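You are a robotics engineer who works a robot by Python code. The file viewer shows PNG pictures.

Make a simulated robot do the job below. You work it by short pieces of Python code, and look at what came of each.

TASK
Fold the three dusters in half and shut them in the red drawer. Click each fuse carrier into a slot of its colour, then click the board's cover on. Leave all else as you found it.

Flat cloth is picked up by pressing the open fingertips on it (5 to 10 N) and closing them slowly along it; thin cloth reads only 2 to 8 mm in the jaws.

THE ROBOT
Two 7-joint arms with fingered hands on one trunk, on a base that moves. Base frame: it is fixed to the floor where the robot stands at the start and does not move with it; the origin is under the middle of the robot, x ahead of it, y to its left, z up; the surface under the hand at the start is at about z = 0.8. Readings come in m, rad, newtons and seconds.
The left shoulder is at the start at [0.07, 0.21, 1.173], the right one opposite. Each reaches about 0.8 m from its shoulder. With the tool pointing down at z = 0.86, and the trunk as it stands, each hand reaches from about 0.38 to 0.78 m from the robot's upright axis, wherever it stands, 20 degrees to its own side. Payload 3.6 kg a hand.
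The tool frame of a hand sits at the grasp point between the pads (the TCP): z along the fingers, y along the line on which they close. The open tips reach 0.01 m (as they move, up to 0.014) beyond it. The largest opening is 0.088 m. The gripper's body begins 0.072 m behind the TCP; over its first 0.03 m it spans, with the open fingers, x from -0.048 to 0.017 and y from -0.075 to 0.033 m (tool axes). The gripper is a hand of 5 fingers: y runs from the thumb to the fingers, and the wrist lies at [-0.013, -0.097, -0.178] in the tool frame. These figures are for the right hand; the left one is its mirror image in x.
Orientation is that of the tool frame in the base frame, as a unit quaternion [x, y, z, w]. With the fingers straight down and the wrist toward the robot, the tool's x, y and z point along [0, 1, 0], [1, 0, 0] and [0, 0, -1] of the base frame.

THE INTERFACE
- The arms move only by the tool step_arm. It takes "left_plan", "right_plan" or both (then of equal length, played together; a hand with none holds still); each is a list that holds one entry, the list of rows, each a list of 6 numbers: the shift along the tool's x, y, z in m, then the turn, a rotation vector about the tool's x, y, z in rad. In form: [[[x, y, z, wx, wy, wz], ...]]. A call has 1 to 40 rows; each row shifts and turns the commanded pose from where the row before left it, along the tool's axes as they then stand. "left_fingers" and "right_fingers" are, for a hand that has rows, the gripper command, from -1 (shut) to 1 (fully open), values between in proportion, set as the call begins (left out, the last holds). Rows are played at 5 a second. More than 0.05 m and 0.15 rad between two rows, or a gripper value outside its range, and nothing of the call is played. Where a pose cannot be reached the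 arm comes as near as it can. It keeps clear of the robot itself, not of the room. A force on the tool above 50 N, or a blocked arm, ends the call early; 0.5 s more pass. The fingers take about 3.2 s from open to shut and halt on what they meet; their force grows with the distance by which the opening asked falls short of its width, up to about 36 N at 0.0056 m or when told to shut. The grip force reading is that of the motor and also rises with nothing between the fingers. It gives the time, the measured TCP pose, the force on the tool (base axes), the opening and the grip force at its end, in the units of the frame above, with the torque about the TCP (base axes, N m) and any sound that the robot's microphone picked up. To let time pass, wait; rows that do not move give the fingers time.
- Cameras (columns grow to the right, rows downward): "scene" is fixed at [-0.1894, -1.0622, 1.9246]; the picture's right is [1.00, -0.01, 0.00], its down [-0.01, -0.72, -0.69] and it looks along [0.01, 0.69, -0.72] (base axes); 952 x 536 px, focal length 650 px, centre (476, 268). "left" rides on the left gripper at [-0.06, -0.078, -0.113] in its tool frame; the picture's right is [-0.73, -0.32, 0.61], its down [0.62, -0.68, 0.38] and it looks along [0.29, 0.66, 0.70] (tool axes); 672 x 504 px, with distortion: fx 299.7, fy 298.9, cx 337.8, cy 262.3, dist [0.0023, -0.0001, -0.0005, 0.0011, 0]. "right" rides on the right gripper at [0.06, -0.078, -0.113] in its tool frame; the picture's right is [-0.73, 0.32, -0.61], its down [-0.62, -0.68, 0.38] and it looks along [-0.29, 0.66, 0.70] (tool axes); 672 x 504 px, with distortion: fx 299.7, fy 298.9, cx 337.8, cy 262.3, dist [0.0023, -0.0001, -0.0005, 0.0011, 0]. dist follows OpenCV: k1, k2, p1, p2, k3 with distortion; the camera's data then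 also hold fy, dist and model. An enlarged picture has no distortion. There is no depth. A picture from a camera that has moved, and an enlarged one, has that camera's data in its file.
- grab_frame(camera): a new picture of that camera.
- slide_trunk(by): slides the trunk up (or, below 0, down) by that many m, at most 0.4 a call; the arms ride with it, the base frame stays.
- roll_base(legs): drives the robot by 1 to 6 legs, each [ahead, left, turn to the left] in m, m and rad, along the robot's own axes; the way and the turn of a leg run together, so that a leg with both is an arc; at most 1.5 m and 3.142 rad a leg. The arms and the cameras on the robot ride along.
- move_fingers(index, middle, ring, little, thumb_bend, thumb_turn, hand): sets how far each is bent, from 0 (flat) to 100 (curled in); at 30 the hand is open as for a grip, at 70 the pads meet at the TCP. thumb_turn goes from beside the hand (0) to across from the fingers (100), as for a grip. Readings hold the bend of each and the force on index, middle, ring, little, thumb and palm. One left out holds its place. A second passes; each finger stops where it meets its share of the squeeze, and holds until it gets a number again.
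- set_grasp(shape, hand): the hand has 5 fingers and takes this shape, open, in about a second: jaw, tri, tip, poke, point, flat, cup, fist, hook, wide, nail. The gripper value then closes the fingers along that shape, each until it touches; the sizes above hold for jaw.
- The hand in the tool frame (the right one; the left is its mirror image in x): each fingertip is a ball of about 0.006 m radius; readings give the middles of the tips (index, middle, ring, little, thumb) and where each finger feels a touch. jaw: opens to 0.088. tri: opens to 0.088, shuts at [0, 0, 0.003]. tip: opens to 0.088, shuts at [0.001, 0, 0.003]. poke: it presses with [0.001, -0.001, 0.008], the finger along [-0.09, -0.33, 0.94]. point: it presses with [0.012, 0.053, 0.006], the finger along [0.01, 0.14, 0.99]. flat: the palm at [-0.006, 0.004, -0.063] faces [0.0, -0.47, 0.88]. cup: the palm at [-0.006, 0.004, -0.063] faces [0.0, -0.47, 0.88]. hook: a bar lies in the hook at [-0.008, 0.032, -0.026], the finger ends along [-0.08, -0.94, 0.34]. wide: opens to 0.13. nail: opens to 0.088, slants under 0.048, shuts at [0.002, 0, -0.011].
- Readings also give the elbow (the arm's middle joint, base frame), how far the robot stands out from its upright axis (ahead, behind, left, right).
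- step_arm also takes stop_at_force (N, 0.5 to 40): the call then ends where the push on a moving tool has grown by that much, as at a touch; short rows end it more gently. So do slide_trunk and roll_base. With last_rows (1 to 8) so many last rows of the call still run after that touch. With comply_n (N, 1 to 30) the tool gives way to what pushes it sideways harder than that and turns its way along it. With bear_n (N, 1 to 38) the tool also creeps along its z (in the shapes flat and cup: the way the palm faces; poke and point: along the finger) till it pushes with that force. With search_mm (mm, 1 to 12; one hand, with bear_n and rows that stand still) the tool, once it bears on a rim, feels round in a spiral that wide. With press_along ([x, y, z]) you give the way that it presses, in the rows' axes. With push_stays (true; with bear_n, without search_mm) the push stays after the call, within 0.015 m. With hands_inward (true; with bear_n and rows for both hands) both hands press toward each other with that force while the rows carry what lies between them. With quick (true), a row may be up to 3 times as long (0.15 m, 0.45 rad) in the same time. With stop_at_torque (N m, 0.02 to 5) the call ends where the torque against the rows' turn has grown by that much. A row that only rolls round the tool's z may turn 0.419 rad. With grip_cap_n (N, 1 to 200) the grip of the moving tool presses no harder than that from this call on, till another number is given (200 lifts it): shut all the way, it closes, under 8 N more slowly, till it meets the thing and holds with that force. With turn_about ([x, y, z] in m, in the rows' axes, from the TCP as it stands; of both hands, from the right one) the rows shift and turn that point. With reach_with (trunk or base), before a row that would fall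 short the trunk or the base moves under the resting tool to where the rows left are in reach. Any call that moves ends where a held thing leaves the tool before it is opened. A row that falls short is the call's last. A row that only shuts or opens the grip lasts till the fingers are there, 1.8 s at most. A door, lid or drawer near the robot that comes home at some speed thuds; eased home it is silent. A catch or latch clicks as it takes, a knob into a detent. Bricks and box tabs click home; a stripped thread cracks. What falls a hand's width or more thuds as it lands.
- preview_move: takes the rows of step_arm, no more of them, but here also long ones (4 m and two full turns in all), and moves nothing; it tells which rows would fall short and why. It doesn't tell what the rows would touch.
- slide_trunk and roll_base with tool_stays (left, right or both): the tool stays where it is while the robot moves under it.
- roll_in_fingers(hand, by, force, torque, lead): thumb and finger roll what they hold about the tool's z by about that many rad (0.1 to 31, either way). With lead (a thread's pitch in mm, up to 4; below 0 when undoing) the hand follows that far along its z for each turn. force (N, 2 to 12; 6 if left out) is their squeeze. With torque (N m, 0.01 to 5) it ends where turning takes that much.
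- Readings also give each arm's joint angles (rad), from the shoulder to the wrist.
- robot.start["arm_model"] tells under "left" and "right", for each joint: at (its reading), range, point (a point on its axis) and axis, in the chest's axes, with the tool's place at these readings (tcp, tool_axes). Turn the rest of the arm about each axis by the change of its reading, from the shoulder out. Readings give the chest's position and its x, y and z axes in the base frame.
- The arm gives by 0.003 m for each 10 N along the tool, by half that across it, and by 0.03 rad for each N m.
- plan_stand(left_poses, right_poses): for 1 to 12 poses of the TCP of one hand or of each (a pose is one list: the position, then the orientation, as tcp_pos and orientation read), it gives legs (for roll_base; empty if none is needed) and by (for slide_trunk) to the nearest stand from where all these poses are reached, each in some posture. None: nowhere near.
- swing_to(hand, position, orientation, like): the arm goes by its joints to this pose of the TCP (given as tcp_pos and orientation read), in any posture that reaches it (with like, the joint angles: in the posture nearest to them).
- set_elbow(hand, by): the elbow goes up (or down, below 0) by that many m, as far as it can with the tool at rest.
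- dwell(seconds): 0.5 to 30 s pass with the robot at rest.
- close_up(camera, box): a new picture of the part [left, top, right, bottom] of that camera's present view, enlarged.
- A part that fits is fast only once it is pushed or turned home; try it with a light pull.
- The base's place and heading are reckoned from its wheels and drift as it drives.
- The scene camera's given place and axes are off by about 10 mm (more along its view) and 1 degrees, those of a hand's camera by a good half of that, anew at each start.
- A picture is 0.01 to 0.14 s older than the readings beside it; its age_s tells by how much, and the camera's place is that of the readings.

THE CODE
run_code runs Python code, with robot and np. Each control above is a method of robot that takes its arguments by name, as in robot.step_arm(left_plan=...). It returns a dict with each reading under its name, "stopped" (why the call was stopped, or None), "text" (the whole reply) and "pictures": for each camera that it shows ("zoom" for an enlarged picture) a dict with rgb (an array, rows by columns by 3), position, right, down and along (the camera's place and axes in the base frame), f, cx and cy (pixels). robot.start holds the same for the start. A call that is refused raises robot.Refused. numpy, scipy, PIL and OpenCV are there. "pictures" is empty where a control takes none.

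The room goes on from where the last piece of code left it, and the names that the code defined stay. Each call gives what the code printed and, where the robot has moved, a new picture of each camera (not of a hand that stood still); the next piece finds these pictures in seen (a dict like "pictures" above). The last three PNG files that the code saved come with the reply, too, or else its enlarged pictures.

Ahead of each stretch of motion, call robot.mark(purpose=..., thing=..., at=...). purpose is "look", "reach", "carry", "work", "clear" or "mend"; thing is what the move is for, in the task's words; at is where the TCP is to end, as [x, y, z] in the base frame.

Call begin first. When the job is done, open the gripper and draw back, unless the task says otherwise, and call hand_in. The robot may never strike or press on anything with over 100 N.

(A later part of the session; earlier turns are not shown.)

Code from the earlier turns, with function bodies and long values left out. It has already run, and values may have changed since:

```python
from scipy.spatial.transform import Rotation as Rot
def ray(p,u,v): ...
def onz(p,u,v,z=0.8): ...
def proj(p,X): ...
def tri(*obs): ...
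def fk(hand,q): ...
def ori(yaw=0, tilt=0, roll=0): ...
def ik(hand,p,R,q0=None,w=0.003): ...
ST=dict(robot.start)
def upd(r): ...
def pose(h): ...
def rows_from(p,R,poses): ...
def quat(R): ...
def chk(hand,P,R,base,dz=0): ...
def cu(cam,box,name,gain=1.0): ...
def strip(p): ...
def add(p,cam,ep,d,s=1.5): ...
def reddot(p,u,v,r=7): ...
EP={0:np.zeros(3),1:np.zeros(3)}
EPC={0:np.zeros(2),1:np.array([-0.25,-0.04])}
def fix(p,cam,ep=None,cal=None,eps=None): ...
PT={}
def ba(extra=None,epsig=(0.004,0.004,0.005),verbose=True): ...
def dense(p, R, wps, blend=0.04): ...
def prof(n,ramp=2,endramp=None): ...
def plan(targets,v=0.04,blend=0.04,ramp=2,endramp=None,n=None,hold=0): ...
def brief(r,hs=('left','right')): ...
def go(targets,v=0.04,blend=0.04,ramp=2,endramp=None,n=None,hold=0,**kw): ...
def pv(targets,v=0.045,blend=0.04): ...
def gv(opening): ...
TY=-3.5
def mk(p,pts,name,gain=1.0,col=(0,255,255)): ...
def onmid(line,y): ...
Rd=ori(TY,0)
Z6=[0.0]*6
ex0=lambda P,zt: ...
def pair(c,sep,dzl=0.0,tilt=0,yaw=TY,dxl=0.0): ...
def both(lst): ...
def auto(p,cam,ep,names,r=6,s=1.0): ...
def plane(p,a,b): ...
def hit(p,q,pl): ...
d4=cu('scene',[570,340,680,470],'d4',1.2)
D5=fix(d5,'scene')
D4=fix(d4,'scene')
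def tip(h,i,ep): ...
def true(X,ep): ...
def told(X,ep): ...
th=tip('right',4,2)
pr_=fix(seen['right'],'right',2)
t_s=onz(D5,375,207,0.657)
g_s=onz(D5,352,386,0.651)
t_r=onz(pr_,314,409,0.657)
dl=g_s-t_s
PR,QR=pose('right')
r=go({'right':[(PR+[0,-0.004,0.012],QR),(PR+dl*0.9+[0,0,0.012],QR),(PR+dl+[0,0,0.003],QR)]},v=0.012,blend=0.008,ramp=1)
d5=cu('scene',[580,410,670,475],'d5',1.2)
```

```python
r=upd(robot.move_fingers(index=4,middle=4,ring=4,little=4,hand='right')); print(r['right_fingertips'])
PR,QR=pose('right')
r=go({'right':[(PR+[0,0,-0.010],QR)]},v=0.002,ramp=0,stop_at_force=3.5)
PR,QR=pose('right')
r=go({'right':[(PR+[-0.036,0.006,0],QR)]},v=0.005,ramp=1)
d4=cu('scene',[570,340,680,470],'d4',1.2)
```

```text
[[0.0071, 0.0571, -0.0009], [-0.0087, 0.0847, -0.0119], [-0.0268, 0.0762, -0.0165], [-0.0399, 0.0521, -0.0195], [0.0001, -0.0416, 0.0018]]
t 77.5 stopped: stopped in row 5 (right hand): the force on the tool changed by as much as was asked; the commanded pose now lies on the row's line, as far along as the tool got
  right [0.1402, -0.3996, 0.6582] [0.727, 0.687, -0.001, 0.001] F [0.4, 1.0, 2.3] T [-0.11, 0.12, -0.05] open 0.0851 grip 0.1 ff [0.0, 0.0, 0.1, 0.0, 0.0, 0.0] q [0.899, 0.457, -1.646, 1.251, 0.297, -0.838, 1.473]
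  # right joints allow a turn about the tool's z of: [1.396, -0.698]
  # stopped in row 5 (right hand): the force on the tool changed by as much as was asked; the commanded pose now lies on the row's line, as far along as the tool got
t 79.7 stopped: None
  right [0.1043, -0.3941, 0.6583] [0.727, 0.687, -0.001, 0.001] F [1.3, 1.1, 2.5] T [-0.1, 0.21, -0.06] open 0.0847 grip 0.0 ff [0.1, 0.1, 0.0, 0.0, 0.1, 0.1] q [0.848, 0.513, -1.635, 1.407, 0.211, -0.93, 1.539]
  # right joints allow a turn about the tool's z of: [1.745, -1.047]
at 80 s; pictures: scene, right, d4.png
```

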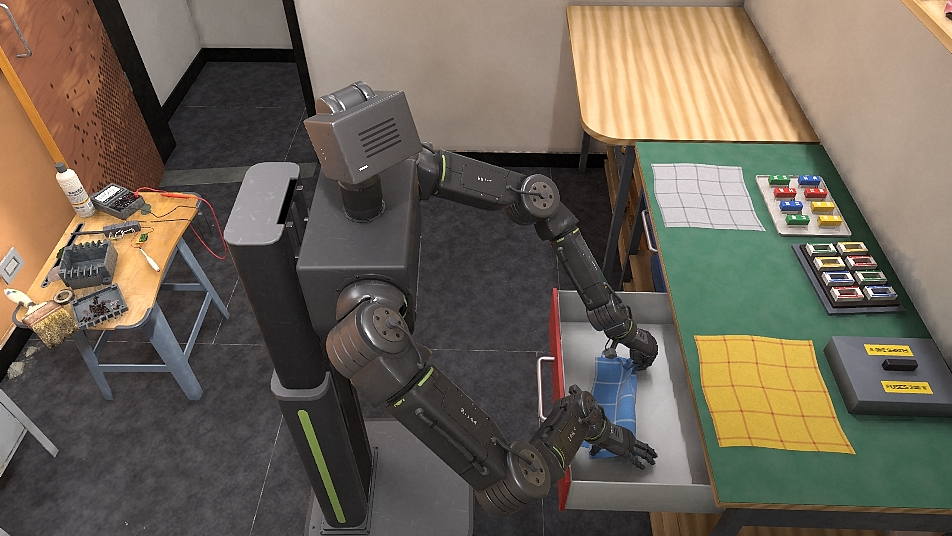

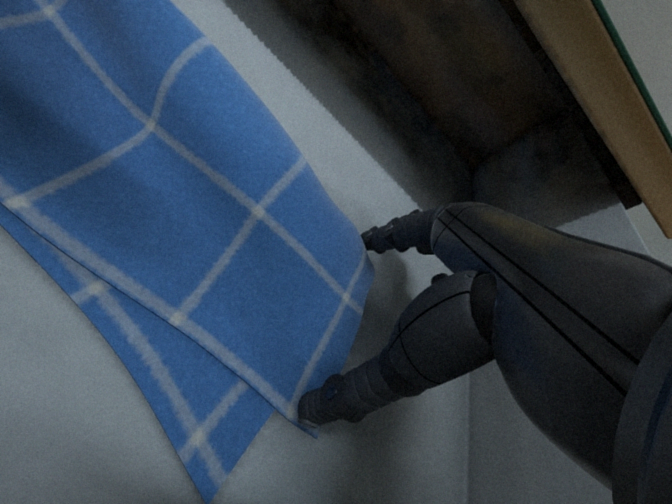

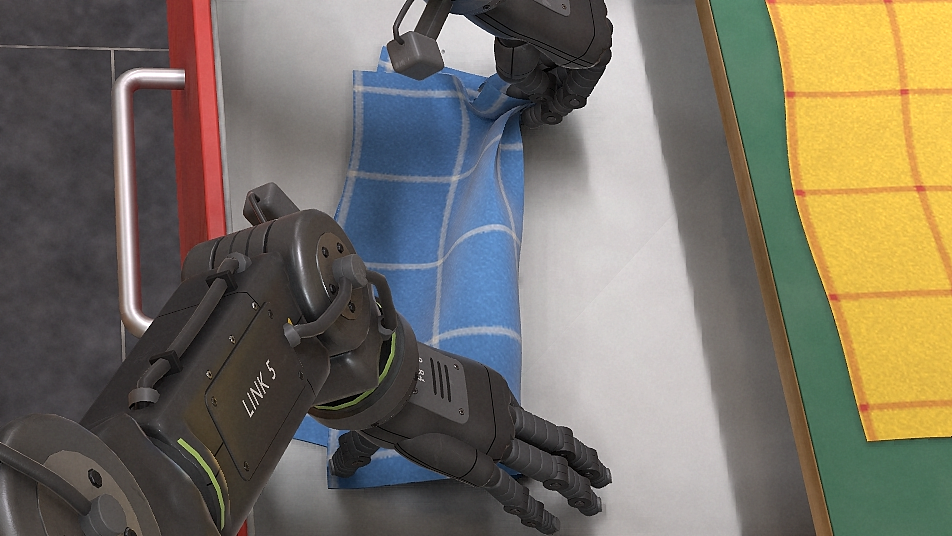

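```python
PR,QR=pose('right')
robot.mark(purpose='mend',thing='blue duster',at=[float(x) for x in PR+[0.04,-0.006,0]])
r=go({'right':[(PR+[0.02,-0.004,0],QR),(PR+[0.04,-0.006,0],QR)]},v=0.006,ramp=1)
PL,QL=pose('left')
pl=[Z6]*8+plan({'left':[(PL+[0,0,0.012],QL)]},v=0.004,ramp=0)['left_plan'][0]+[Z6]*3
r=upd(robot.step_arm(left_plan=[pl],left_fingers=gv(0.07))); brief(r,['left']); print(r['left_fingertips'])
d4=cu('scene',[570,340,680,470],'d4',1.2)
```

```text
t 81.4 stopped: stopped in row 6 (right hand): the held thing left the tool; the commanded pose is now the measured one
  right [0.1327, -0.3985, 0.6584] [0.727, 0.687, -0.001, 0.001] F [0.0, 0.7, 1.0] T [-0.09, 0.08, -0.04] open 0.0863 grip 0.1 ff [0.0, 0.0, 0.0, 0.1, 0.0, 0.0] q [0.874, 0.471, -1.62, 1.288, 0.272, -0.862, 1.473]
  # right joints allow a turn about the tool's z of: [1.396, -0.873]
  # stopped in row 6 (right hand): the held thing left the tool; the commanded pose is now the measured one
t 85.2 stopped: None
  left [0.1953, -0.1847, 0.6886] [0.728, 0.685, 0.002, 0.001] F [0.6, 0.6, -0.6] T [-0.08, 0.02, -0.08] open 0.0722 grip 0.0 ff [0.0, 0.0, 0.0, 0.0, 0.0, 0.0] q [1.203, 0.257, -2.068, 1.037, 0.634, -0.611, 1.506]
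  # left_mean force: [0.54, 0.64, -0.59]
  # right_mean force: [0.05, 0.72, 0.64]
  # left joints allow a turn about the tool's z of: [0.349, -1.047]
[[-0.0052, 0.04, 0.0042], [0.0087, 0.0402, 0.0026], [0.0229, 0.0417, -0.0003], [0.036, 0.0429, -0.0129], [-0.0003, -0.0419, 0.0025]]
at 85 s; pictures: scene, right, left, d4.png
```

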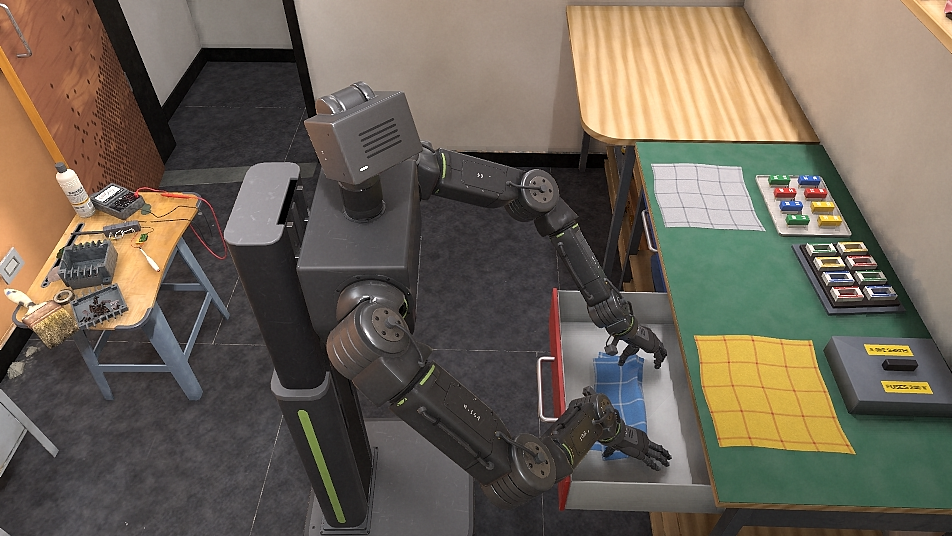

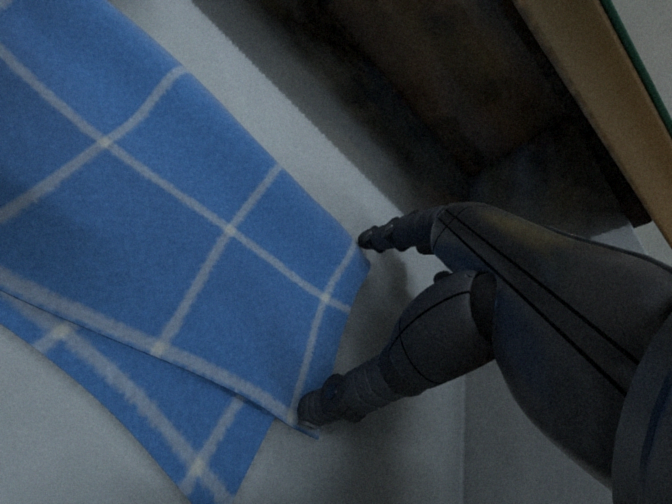

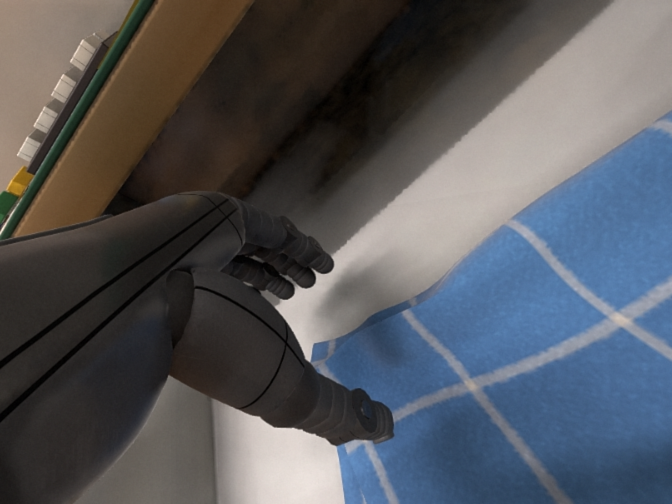

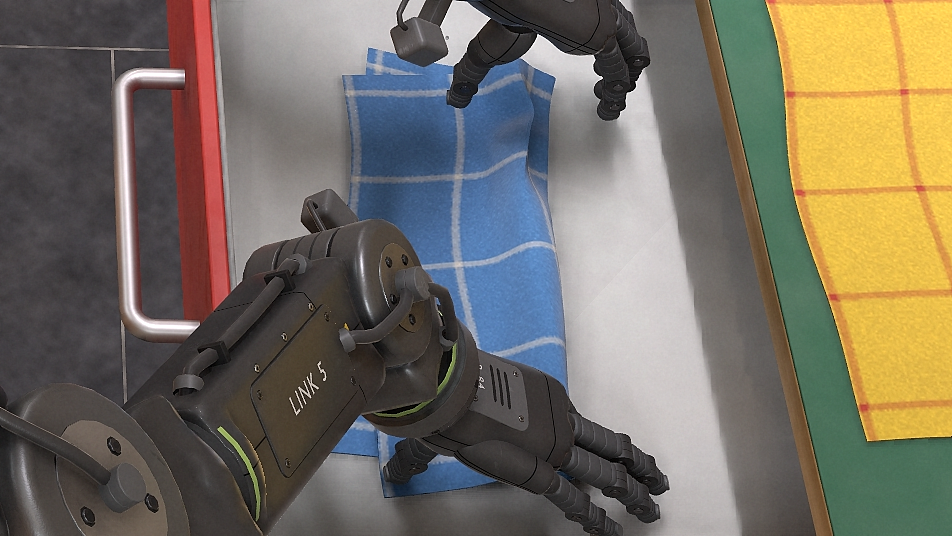

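```python
d5=cu('scene',[585,340,665,400],'d5',1.2)
d2=cu('left',[290,220,520,400],'d2',1.5)
D4=fix(d4,'scene')
for n,q in dict(topR=(384,497),topL=(342,75),botL=(368,48),foldL=(555,77),ridgeL=(520,60),foldM=(553,240),foldR=(568,380)).items(): print(n,onz(D4,*q,0.652))
pr_=fix(seen['right'],'right',2)
for n,q in dict(topR=(318,435),bot04=(196,468),x=(275,414)).items(): print(n,onz(pr_,*q,0.651))
```

```text
topR [ 0.0801 -0.4133  0.652 ]
topL [ 0.0953 -0.1467  0.652 ]
botL [ 0.1133 -0.1275  0.652 ]
foldL [ 0.2195 -0.1502  0.652 ]
ridgeL [ 0.2013 -0.1376  0.652 ]
foldM [ 0.197  -0.2607  0.652 ]
foldR [ 0.1883 -0.3475  0.652 ]
topR [ 0.0799 -0.4146  0.651 ]
bot04 [ 0.0544 -0.3717  0.651 ]
x [ 0.0796 -0.3916  0.651 ]
at 85 s; pictures: d5.png, d2.png
```

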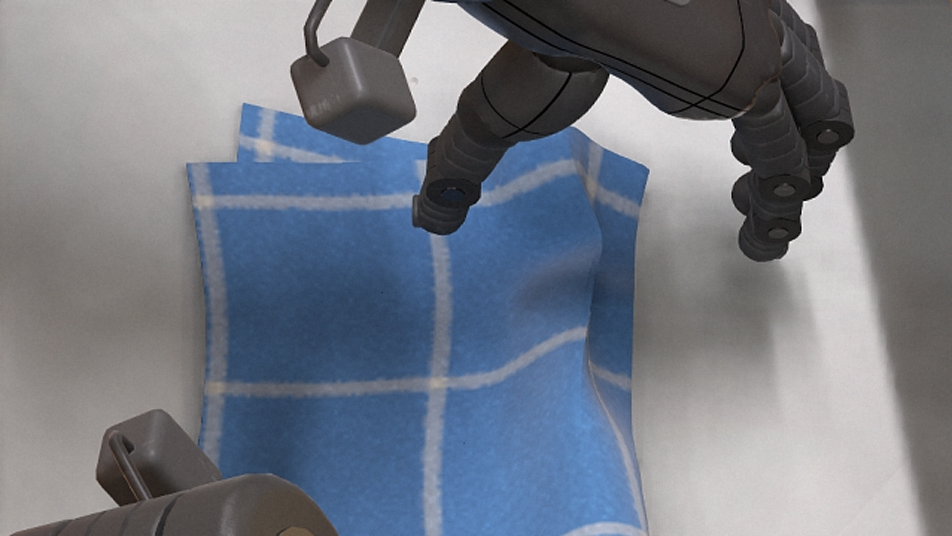

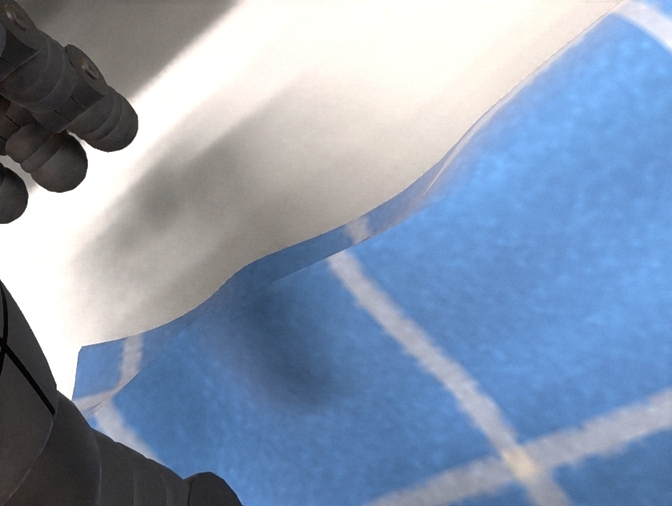

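```python
r=upd(robot.move_fingers(index=8,middle=8,ring=8,little=8,hand='left')); print(r['left_fingertips'])
def tcp_for_tip(h,i,X,R,ep): return told(X,ep)-R@np.array(ST[h+'_fingertips'][i])
RL=ori(TY,4); RR=ori(TY,0)
TL=tcp_for_tip('left',4,[0.102,-0.155,0.662],RL,2); TR=tcp_for_tip('right',4,[0.056,-0.372,0.661],RR,2)
PR,QR=pose('right'); PL,QL=pose('left')
robot.mark(purpose='mend',thing='blue duster',at=[float(x) for x in TR])
r=go({'right':[(PR+[0,0,0.012],RR),(TR+[0,0,0.008],RR),(TR,RR)],'left':[(TL+[0.005,0,0.014],RL),(TL,RL)]},v=0.012,blend=0.008,ramp=1)
d4=cu('scene',[570,340,680,470],'d4',1.2)
```

```text
[[-0.008, 0.0694, -0.0076], [0.0088, 0.0766, -0.0056], [0.0257, 0.0742, -0.0116], [0.0425, 0.0601, -0.0259], [-0.0003, -0.0419, 0.0025]]
t 88.2 stopped: None
  right [0.1032, -0.3717, 0.6637] [0.727, 0.687, -0.001, 0.002] F [0.7, 0.3, 1.0] T [-0.04, 0.15, -0.01] open 0.0863 grip 0.0 ff [0.0, 0.0, 0.0, 0.0, 0.0, 0.1] q [0.838, 0.469, -1.609, 1.412, 0.206, -0.983, 1.527]
  left [0.1468, -0.1539, 0.6678] [0.728, 0.685, 0.025, 0.025] F [0.5, 0.3, -0.2] T [-0.03, 0.02, -0.01] open 0.1011 grip 0.0 ff [0.0, 0.0, 0.0, 0.0, 0.1, 0.1] q [1.108, 0.433, -2.011, 1.286, 0.251, -0.717, 1.742]
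  # left joints allow a turn about the tool's z of: [1.571, -1.571]
  # right joints allow a turn about the tool's z of: [1.571, -1.047]
at 88 s; pictures: scene, right, left, d4.png
```

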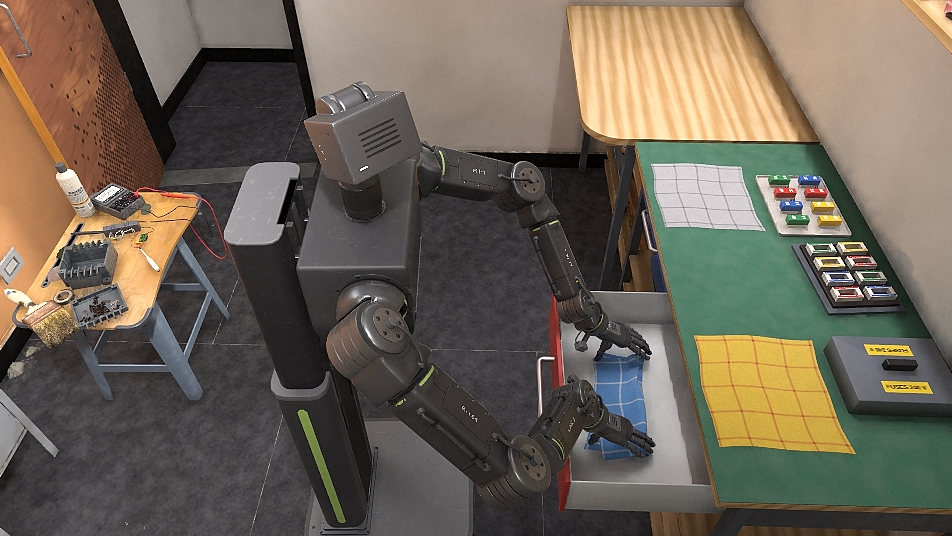

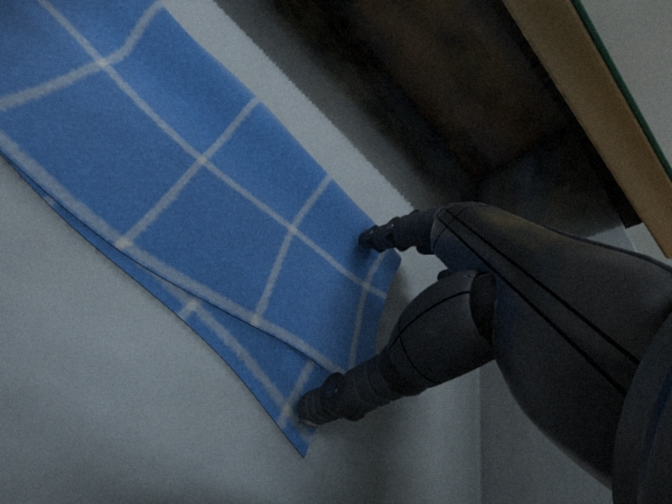

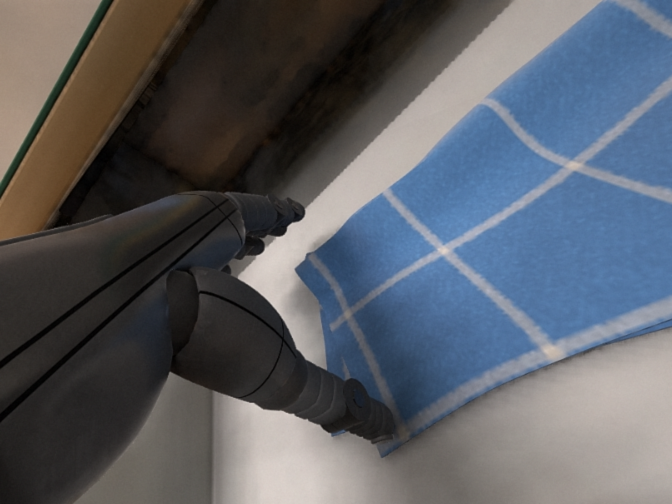

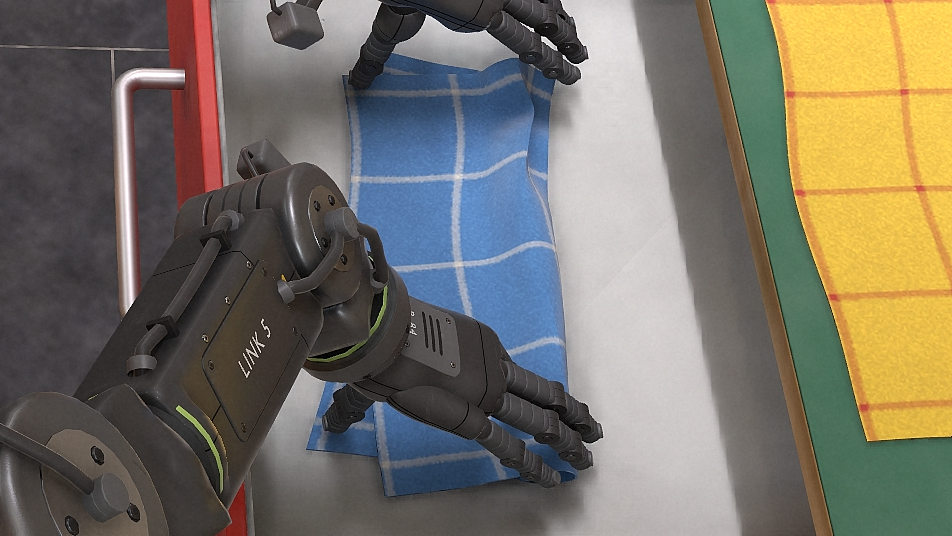

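```python
r=upd(robot.move_fingers(index=0,hand='right')); print(r['right_fingertips'],r['right_bend'])
PR,QR=pose('right'); PL,QL=pose('left')
r=go({'right':[(PR+[0.001,0,-0.0062],QR)],'left':[(PL+[0,-0.001,-0.0075],QL)]},v=0.002,ramp=0,hold=3,stop_at_force=8)
print(r['right_fingertips'])
```

```text
[[0.008, 0.0598, -0.0012], [-0.0087, 0.0847, -0.0119], [-0.0268, 0.0762, -0.0165], [-0.0436, 0.0629, -0.0288], [0.0002, -0.0414, 0.003]] [21.0, 4.0, 6.0, 1.0, 33.0, 100.0]
t 91.5 stopped: None
  right [0.104, -0.3715, 0.658] [0.728, 0.685, -0.002, -0.002] F [0.8, 1.5, 2.9] T [-0.15, 0.18, -0.09] open 0.0866 grip 0.0 ff [0.0, 0.0, 0.1, 0.0, 0.1, 0.1] q [0.829, 0.456, -1.606, 1.375, 0.211, -0.963, 1.524]
  left [0.1467, -0.1547, 0.6624] [0.728, 0.685, 0.024, 0.023] F [1.4, 0.1, 4.5] T [0.03, 0.27, 0.01] open 0.1015 grip 0.0 ff [0.1, 0.0, 0.1, 0.0, 0.1, 0.0] q [1.108, 0.412, -2.033, 1.253, 0.257, -0.698, 1.759]
  # left_mean force: [1.55, 0.15, 4.24]
  # right_mean force: [0.68, 0.88, 3.14]
  # left joints allow a turn about the tool's z of: [1.396, -1.571]
  # right joints allow a turn about the tool's z of: [0.698, -1.047]
[[0.008, 0.0598, -0.0012], [-0.0087, 0.0847, -0.0119], [-0.0268, 0.0762, -0.0165], [-0.0436, 0.0626, -0.0299], [0.0002, -0.0414, 0.003]]
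at 91 s; pictures: scene, right, left
```

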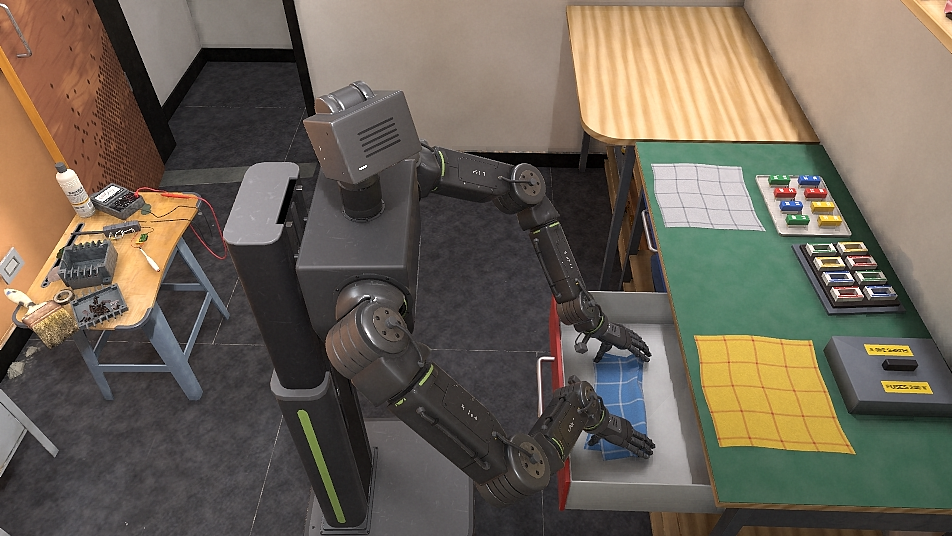

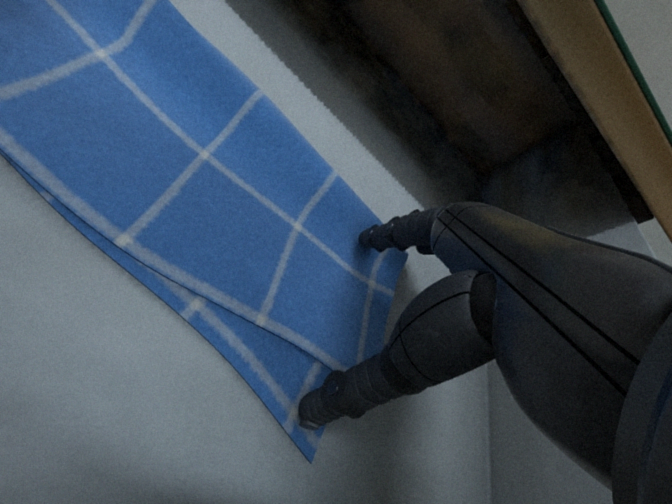

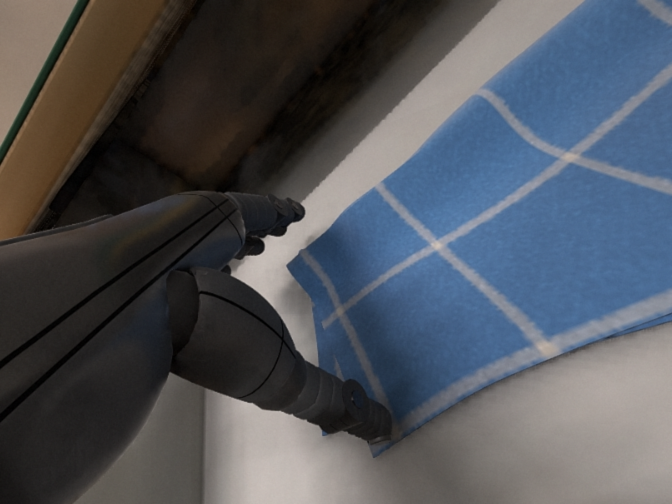

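```python
rows=[[-0.0033,0.0004,0.00005,0,0,0]]*7
r=upd(robot.step_arm(right_plan=[rows])); brief(r)
d4=cu('scene',[570,340,680,470],'d4',1.2)
```

```text
t 93.3 stopped: None
  left [0.1463, -0.1555, 0.6622] [0.727, 0.685, 0.023, 0.024] F [1.0, -1.2, 3.5] T [0.0, 0.27, 0.05] open 0.1022 grip 0.0 ff [0.0, 0.0, 0.1, 0.0, 0.1, 0.1] q [1.107, 0.412, -2.033, 1.255, 0.255, -0.698, 1.761]
  right [0.1051, -0.394, 0.6574] [0.729, 0.685, -0.002, -0.003] F [0.2, 3.2, 3.3] T [-0.1, 0.2, -0.15] open 0.0878 grip 0.1 ff [0.1, 0.0, 0.0, 0.0, 0.1, 0.1] q [0.843, 0.508, -1.623, 1.395, 0.223, -0.929, 1.527]
  # right joints allow a turn about the tool's z of: [1.571, -1.047]
at 93 s; pictures: scene, right, d4.png
```

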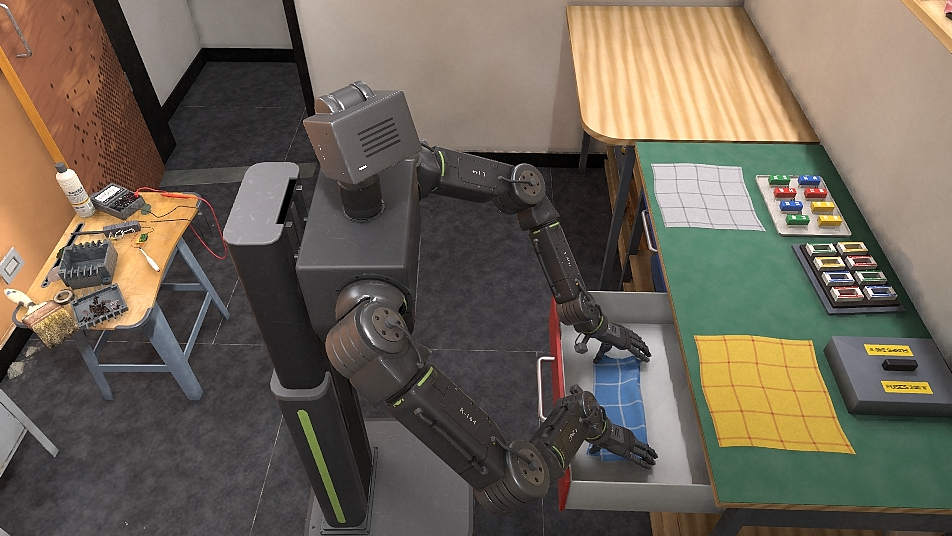

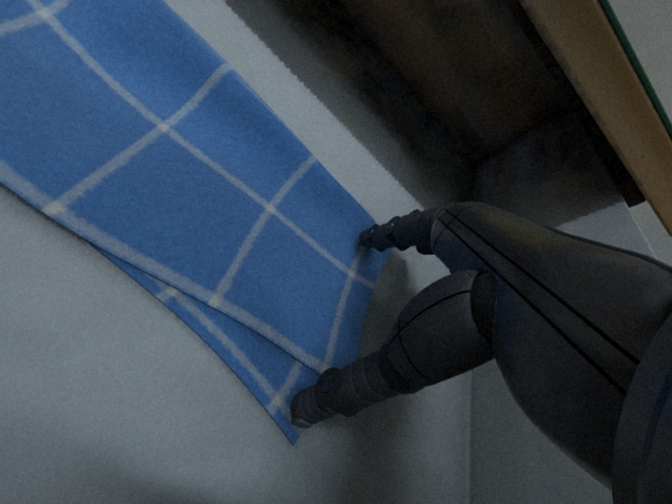

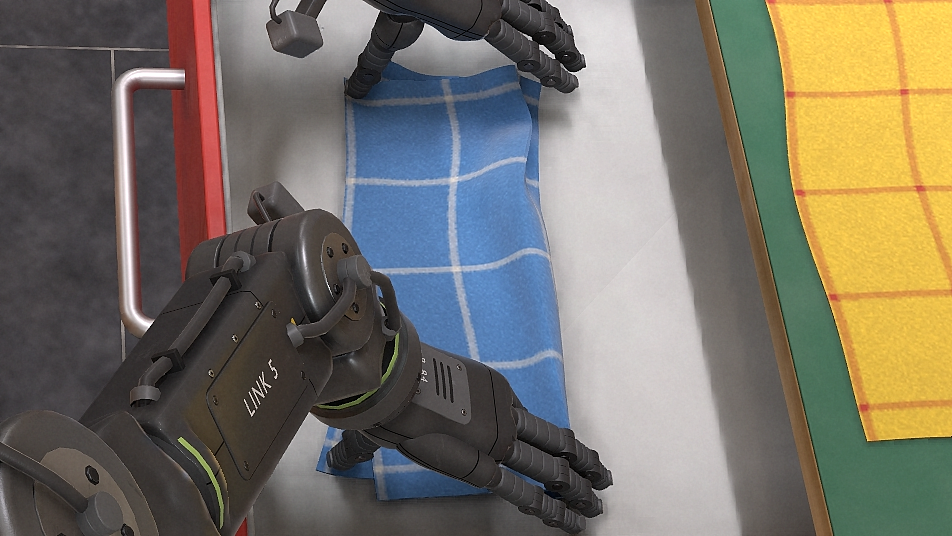

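```python
PR,QR=pose('right'); PL,QL=pose('left')
for n in ('y20','y21','y22','y23','y10','y13','y31','y32'): print(n,PT[n])
robot.mark(purpose='clear',thing='blue duster',at=[0.238,-0.365,0.86])
r=go({'right':[(PR+[0,0,0.05],QR),(np.array([0.15,-0.38,0.85]),Rd),(np.array([0.238,-0.365,0.86]),Rd)],'left':[(PL+[0,0,0.05],QL),(np.array([0.16,-0.17,0.85]),Rd),(np.array([0.25,-0.185,0.86]),Rd)]},v=0.03,blend=0.03,left_fingers=gv(0.076),right_fingers=gv(0.076))
print(r['left_fingertips'],r['right_fingertips'])
d4=cu('scene',[570,340,680,470],'d4',1.2)
```

```text
y20 [ 0.4163 -0.2144  0.804 ]
y21 [ 0.4058 -0.2743  0.8036]
y22 [ 0.3995 -0.3348  0.8037]
y23 [ 0.3987 -0.3959  0.8039]
y10 [ 0.3552 -0.2121  0.8039]
y13 [ 0.3392 -0.3889  0.8038]
y31 [ 0.4643 -0.2841  0.804 ]
y32 [ 0.4603 -0.3436  0.8042]
t 96.1 stopped: None
  right [0.2377, -0.3652, 0.8602] [0.729, 0.685, 0.001, 0.002] F [0.1, 0.7, 0.0] T [-0.09, 0.01, -0.03] open 0.0771 grip 0.1 ff [0.0, 0.0, 0.0, 0.0, 0.0, 0.0] q [1.223, 0.403, -1.447, 1.29, 0.688, -1.121, 1.112]
  left [0.2496, -0.1843, 0.8586] [0.73, 0.683, 0.001, 0.002] F [0.3, 0.5, -0.7] T [-0.09, -0.03, -0.06] open 0.0768 grip 0.0 ff [0.0, 0.1, 0.0, 0.0, 0.0, 0.0] q [1.529, 0.351, -1.976, 1.213, 1.035, -0.777, 1.162]
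  # left joints allow a turn about the tool's z of: [0.349, -1.222]
  # right joints allow a turn about the tool's z of: [1.222, -1.396]
[[-0.0053, 0.0435, 0.0029], [0.0091, 0.0448, 0.0026], [0.0228, 0.0441, 0.0003], [0.036, 0.0439, -0.0137], [-0.0005, -0.0439, 0.003]] [[0.0051, 0.0441, 0.004], [-0.0094, 0.0432, 0.003], [-0.0229, 0.0436, 0.0005], [-0.0356, 0.0434, -0.0129], [-0.0005, -0.045, 0.0027]]
at 96 s; pictures: scene, right, left, d4.png
```

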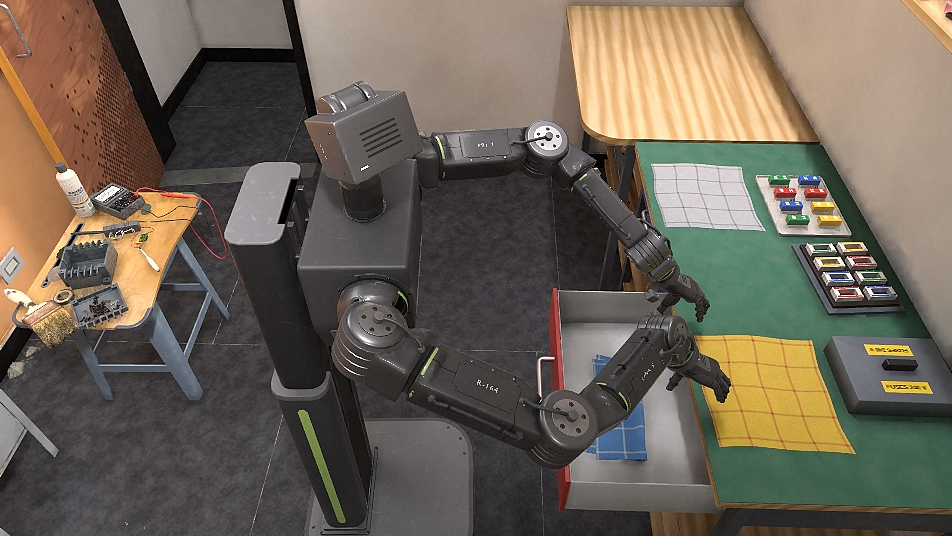

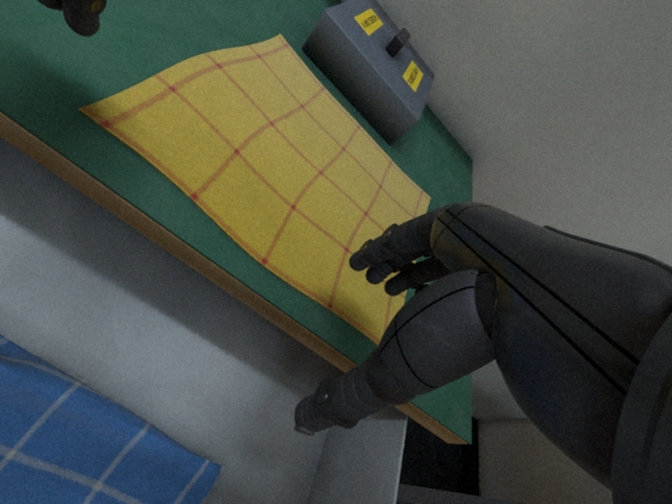

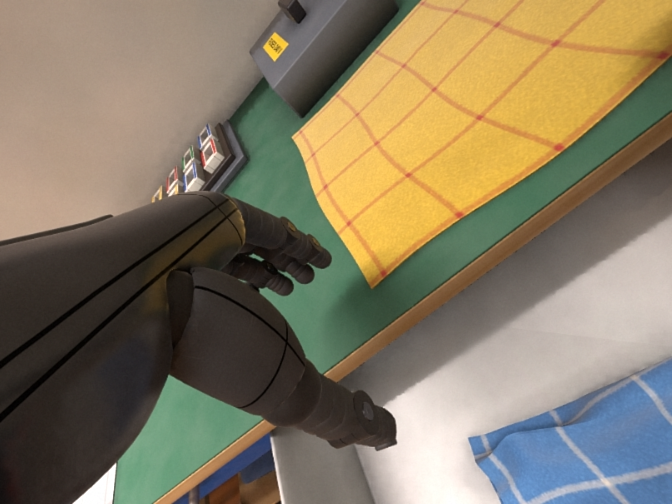

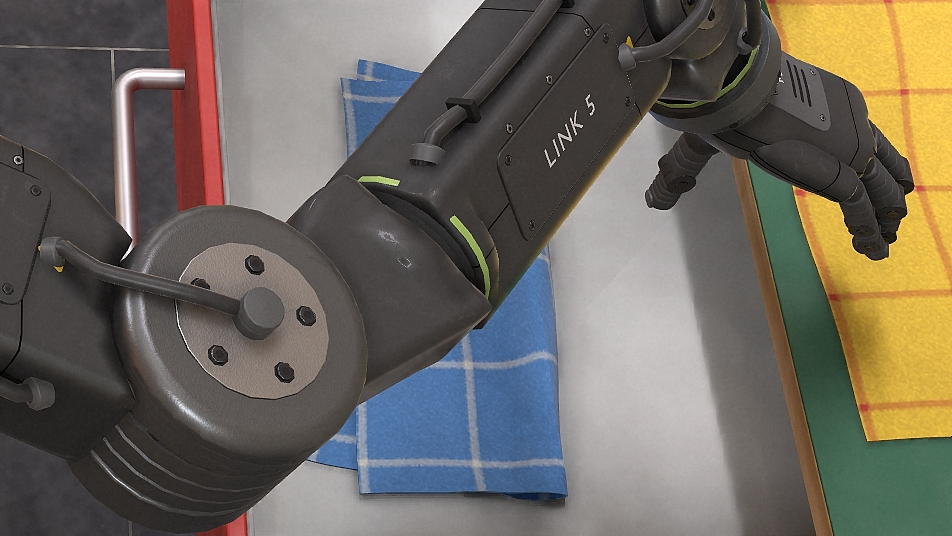

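```python
R6,L6=seen['right'],seen['left']
auto(R6,'right',2,['y00','y01','y02','y03','y11','y12','y21','y22']); auto(L6,'left',2,['y00','y01','y02','y11','y12','y13','y21','y22','y10'],r=7)
ba(extra=ex0)
robot.mark(purpose='reach',thing='yellow duster',at=[0.398,-0.428,0.812])
r=upd(robot.roll_base(legs=[[0.162,-0.063,0.0]])); brief(r); print(r['robot x, y, heading'])
```

```text
right y00 [-0.2  0.8]; right y01 [-0.1  0.7]; right y02 [0.3 0.4]; right y03 [0.5 0.3]; right y11 [-0.2 -0.1]; right y12 [0.1 0.2]; right y21 [0.1 0.2]; right y22 [ 0.3 -0.1]; 
left y00 [-0.4 -0.5]; left y01 [-0.1 -0.7]; left y02 [ 0.2 -0.9]; left y11 [-0.4 -0.7]; left y12 [-0.3 -0.8]; left y13 [-0.1 -1. ]; left y21 [-0.4 -0.9]; left y22 [-0.1 -1.1]; left y10 [-0.4 -0.7]; 
rms 0.3699988163997057 zt 0.8042831140349987
{'scene': array([-0.0051,  0.0003, -0.0158, -0.0009,  0.001 ,  0.0056]), 'left': array([ 0.0029, -0.0054,  0.0074, -0.0016, -0.006 ,  0.0018]), 'right': array([-0.0007, -0.0005, -0.0055,  0.0026,  0.0136,  0.0011])} {0: array([0., 0., 0.]), 1: array([-0.0003, -0.0005, -0.0019]), 2: array([-0.0036, -0.0009, -0.0035])}
t 98.5 stopped: None
  left [0.4121, -0.247, 0.859] [0.73, 0.683, 0.001, 0.002] F [0.3, 0.2, -0.7] T [-0.03, -0.04, -0.01] open 0.0768 grip 0.0 ff [0.0, 0.1, 0.0, 0.1, 0.0, 0.0] q [1.529, 0.351, -1.976, 1.215, 1.03, -0.777, 1.166]
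  right [0.4, -0.4279, 0.8599] [0.729, 0.685, 0.002, 0.003] F [0.5, 0.6, 0.6] T [-0.06, 0.11, -0.04] open 0.0771 grip 0.1 ff [0.0, 0.0, 0.0, 0.0, 0.0, 0.0] q [1.222, 0.403, -1.449, 1.292, 0.682, -1.121, 1.115]
[-0.2548, -0.3374, -0.0]
at 98 s; pictures: scene, right, left
```

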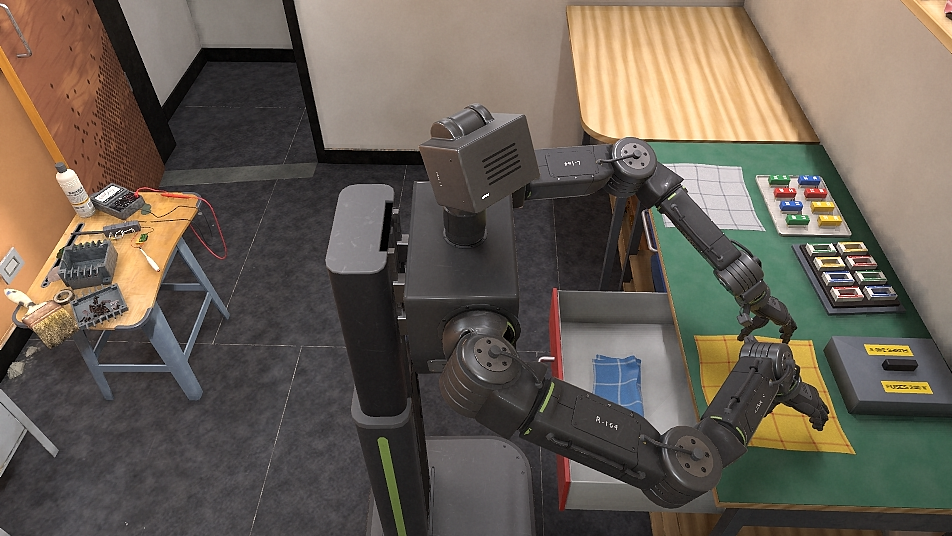

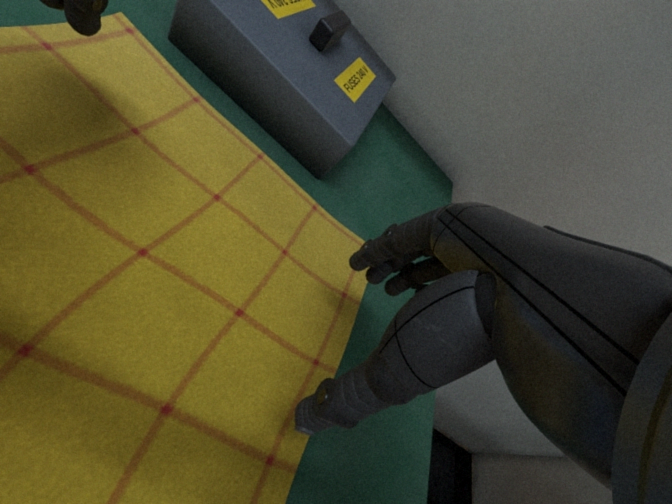

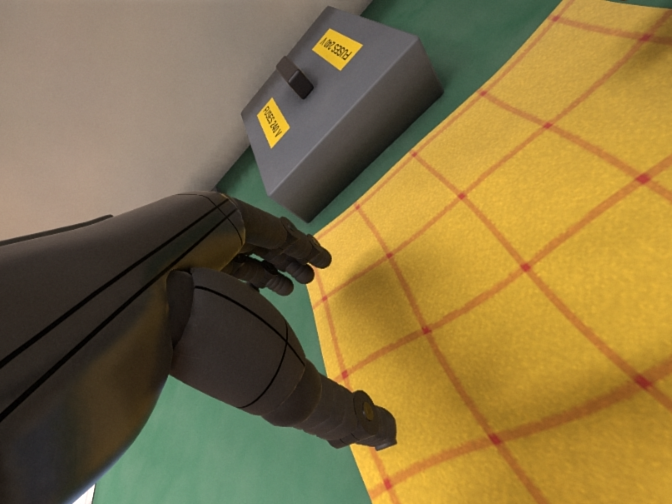

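```python
R7,L7=seen['right'],seen['left']
EP[3]=EP[2].copy(); EPC[3]=np.array([-0.255,-0.337])
add(R7,'right',3,{n:reddot(R7,*q,7) for n,q in dict(y21=(30,169),y22=(143,252),y23=(239,312),y24=(317,362),y12=(25,350),y13=(167,408),y14=(270,460),y31=(135,131),y32=(217,197),y33=(284,253),y34=(344,295)).items()},1)
add(L7,'left',3,{n:reddot(L7,*q,7) for n,q in dict(y20=(345,375),y21=(426,329),y22=(526,267),y23=(643,178),y10=(388,484),y11=(494,439),y12=(643,381),y31=(390,255),y32=(461,196),y33=(548,126),y34=(648,38)).items()},1)
ba(extra=ex0)
for n in sorted(PT):
    if n[0] in 'yY': print(n,PT[n])
cvR=cu('right',[150,0,410,195],'cvR',2.0); cvL=cu('left',[210,0,480,230],'cvL',1.3); cvS=cu('scene',[815,325,952,425],'cvS',1.3)
```

```text
rms 0.3606055562634174 zt 0.8043126341406246
{'scene': array([-0.0048, -0.0001, -0.0171, -0.0009,  0.0006,  0.0063]), 'left': array([ 0.0033, -0.0057,  0.0072, -0.0022, -0.0065,  0.0016]), 'right': array([-0.0005, -0.0006, -0.0057,  0.0019,  0.013 ,  0.0016])} {0: array([0., 0., 0.]), 1: array([-0.0003, -0.0002, -0.0022]), 2: array([-0.0036, -0.0005, -0.004 ]), 3: array([-0.004 , -0.0005, -0.0028])}
Yfl [ 0.5439 -0.2185  0.805 ]
Yfr [ 0.5271 -0.4867  0.8044]
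Ynl [ 0.291  -0.1989  0.8041]
Ynr [ 0.2736 -0.467   0.8043]
y00 [ 0.2937 -0.2118  0.8042]
y01 [ 0.2885 -0.2721  0.8043]
y02 [ 0.278  -0.3317  0.8045]
y03 [ 0.2789 -0.3913  0.8045]
y04 [ 0.2775 -0.4503  0.8046]
y10 [ 0.3551 -0.2125  0.8044]
y11 [ 0.3474 -0.2711  0.8038]
y12 [ 0.3389 -0.3299  0.8037]
y13 [ 0.3391 -0.3893  0.8041]
y14 [ 0.3369 -0.4494  0.8043]
y20 [ 0.4161 -0.2146  0.8044]
y21 [ 0.4058 -0.2747  0.8038]
y22 [ 0.3996 -0.3352  0.8039]
y23 [ 0.3989 -0.3963  0.8038]
y24 [ 0.3967 -0.4573  0.8043]
y31 [ 0.4645 -0.2845  0.8039]
y32 [ 0.4605 -0.344   0.8043]
y33 [ 0.4572 -0.403   0.8042]
y34 [ 0.4578 -0.4623  0.8041]
at 98 s; pictures: cvR.png, cvL.png, cvS.png
```

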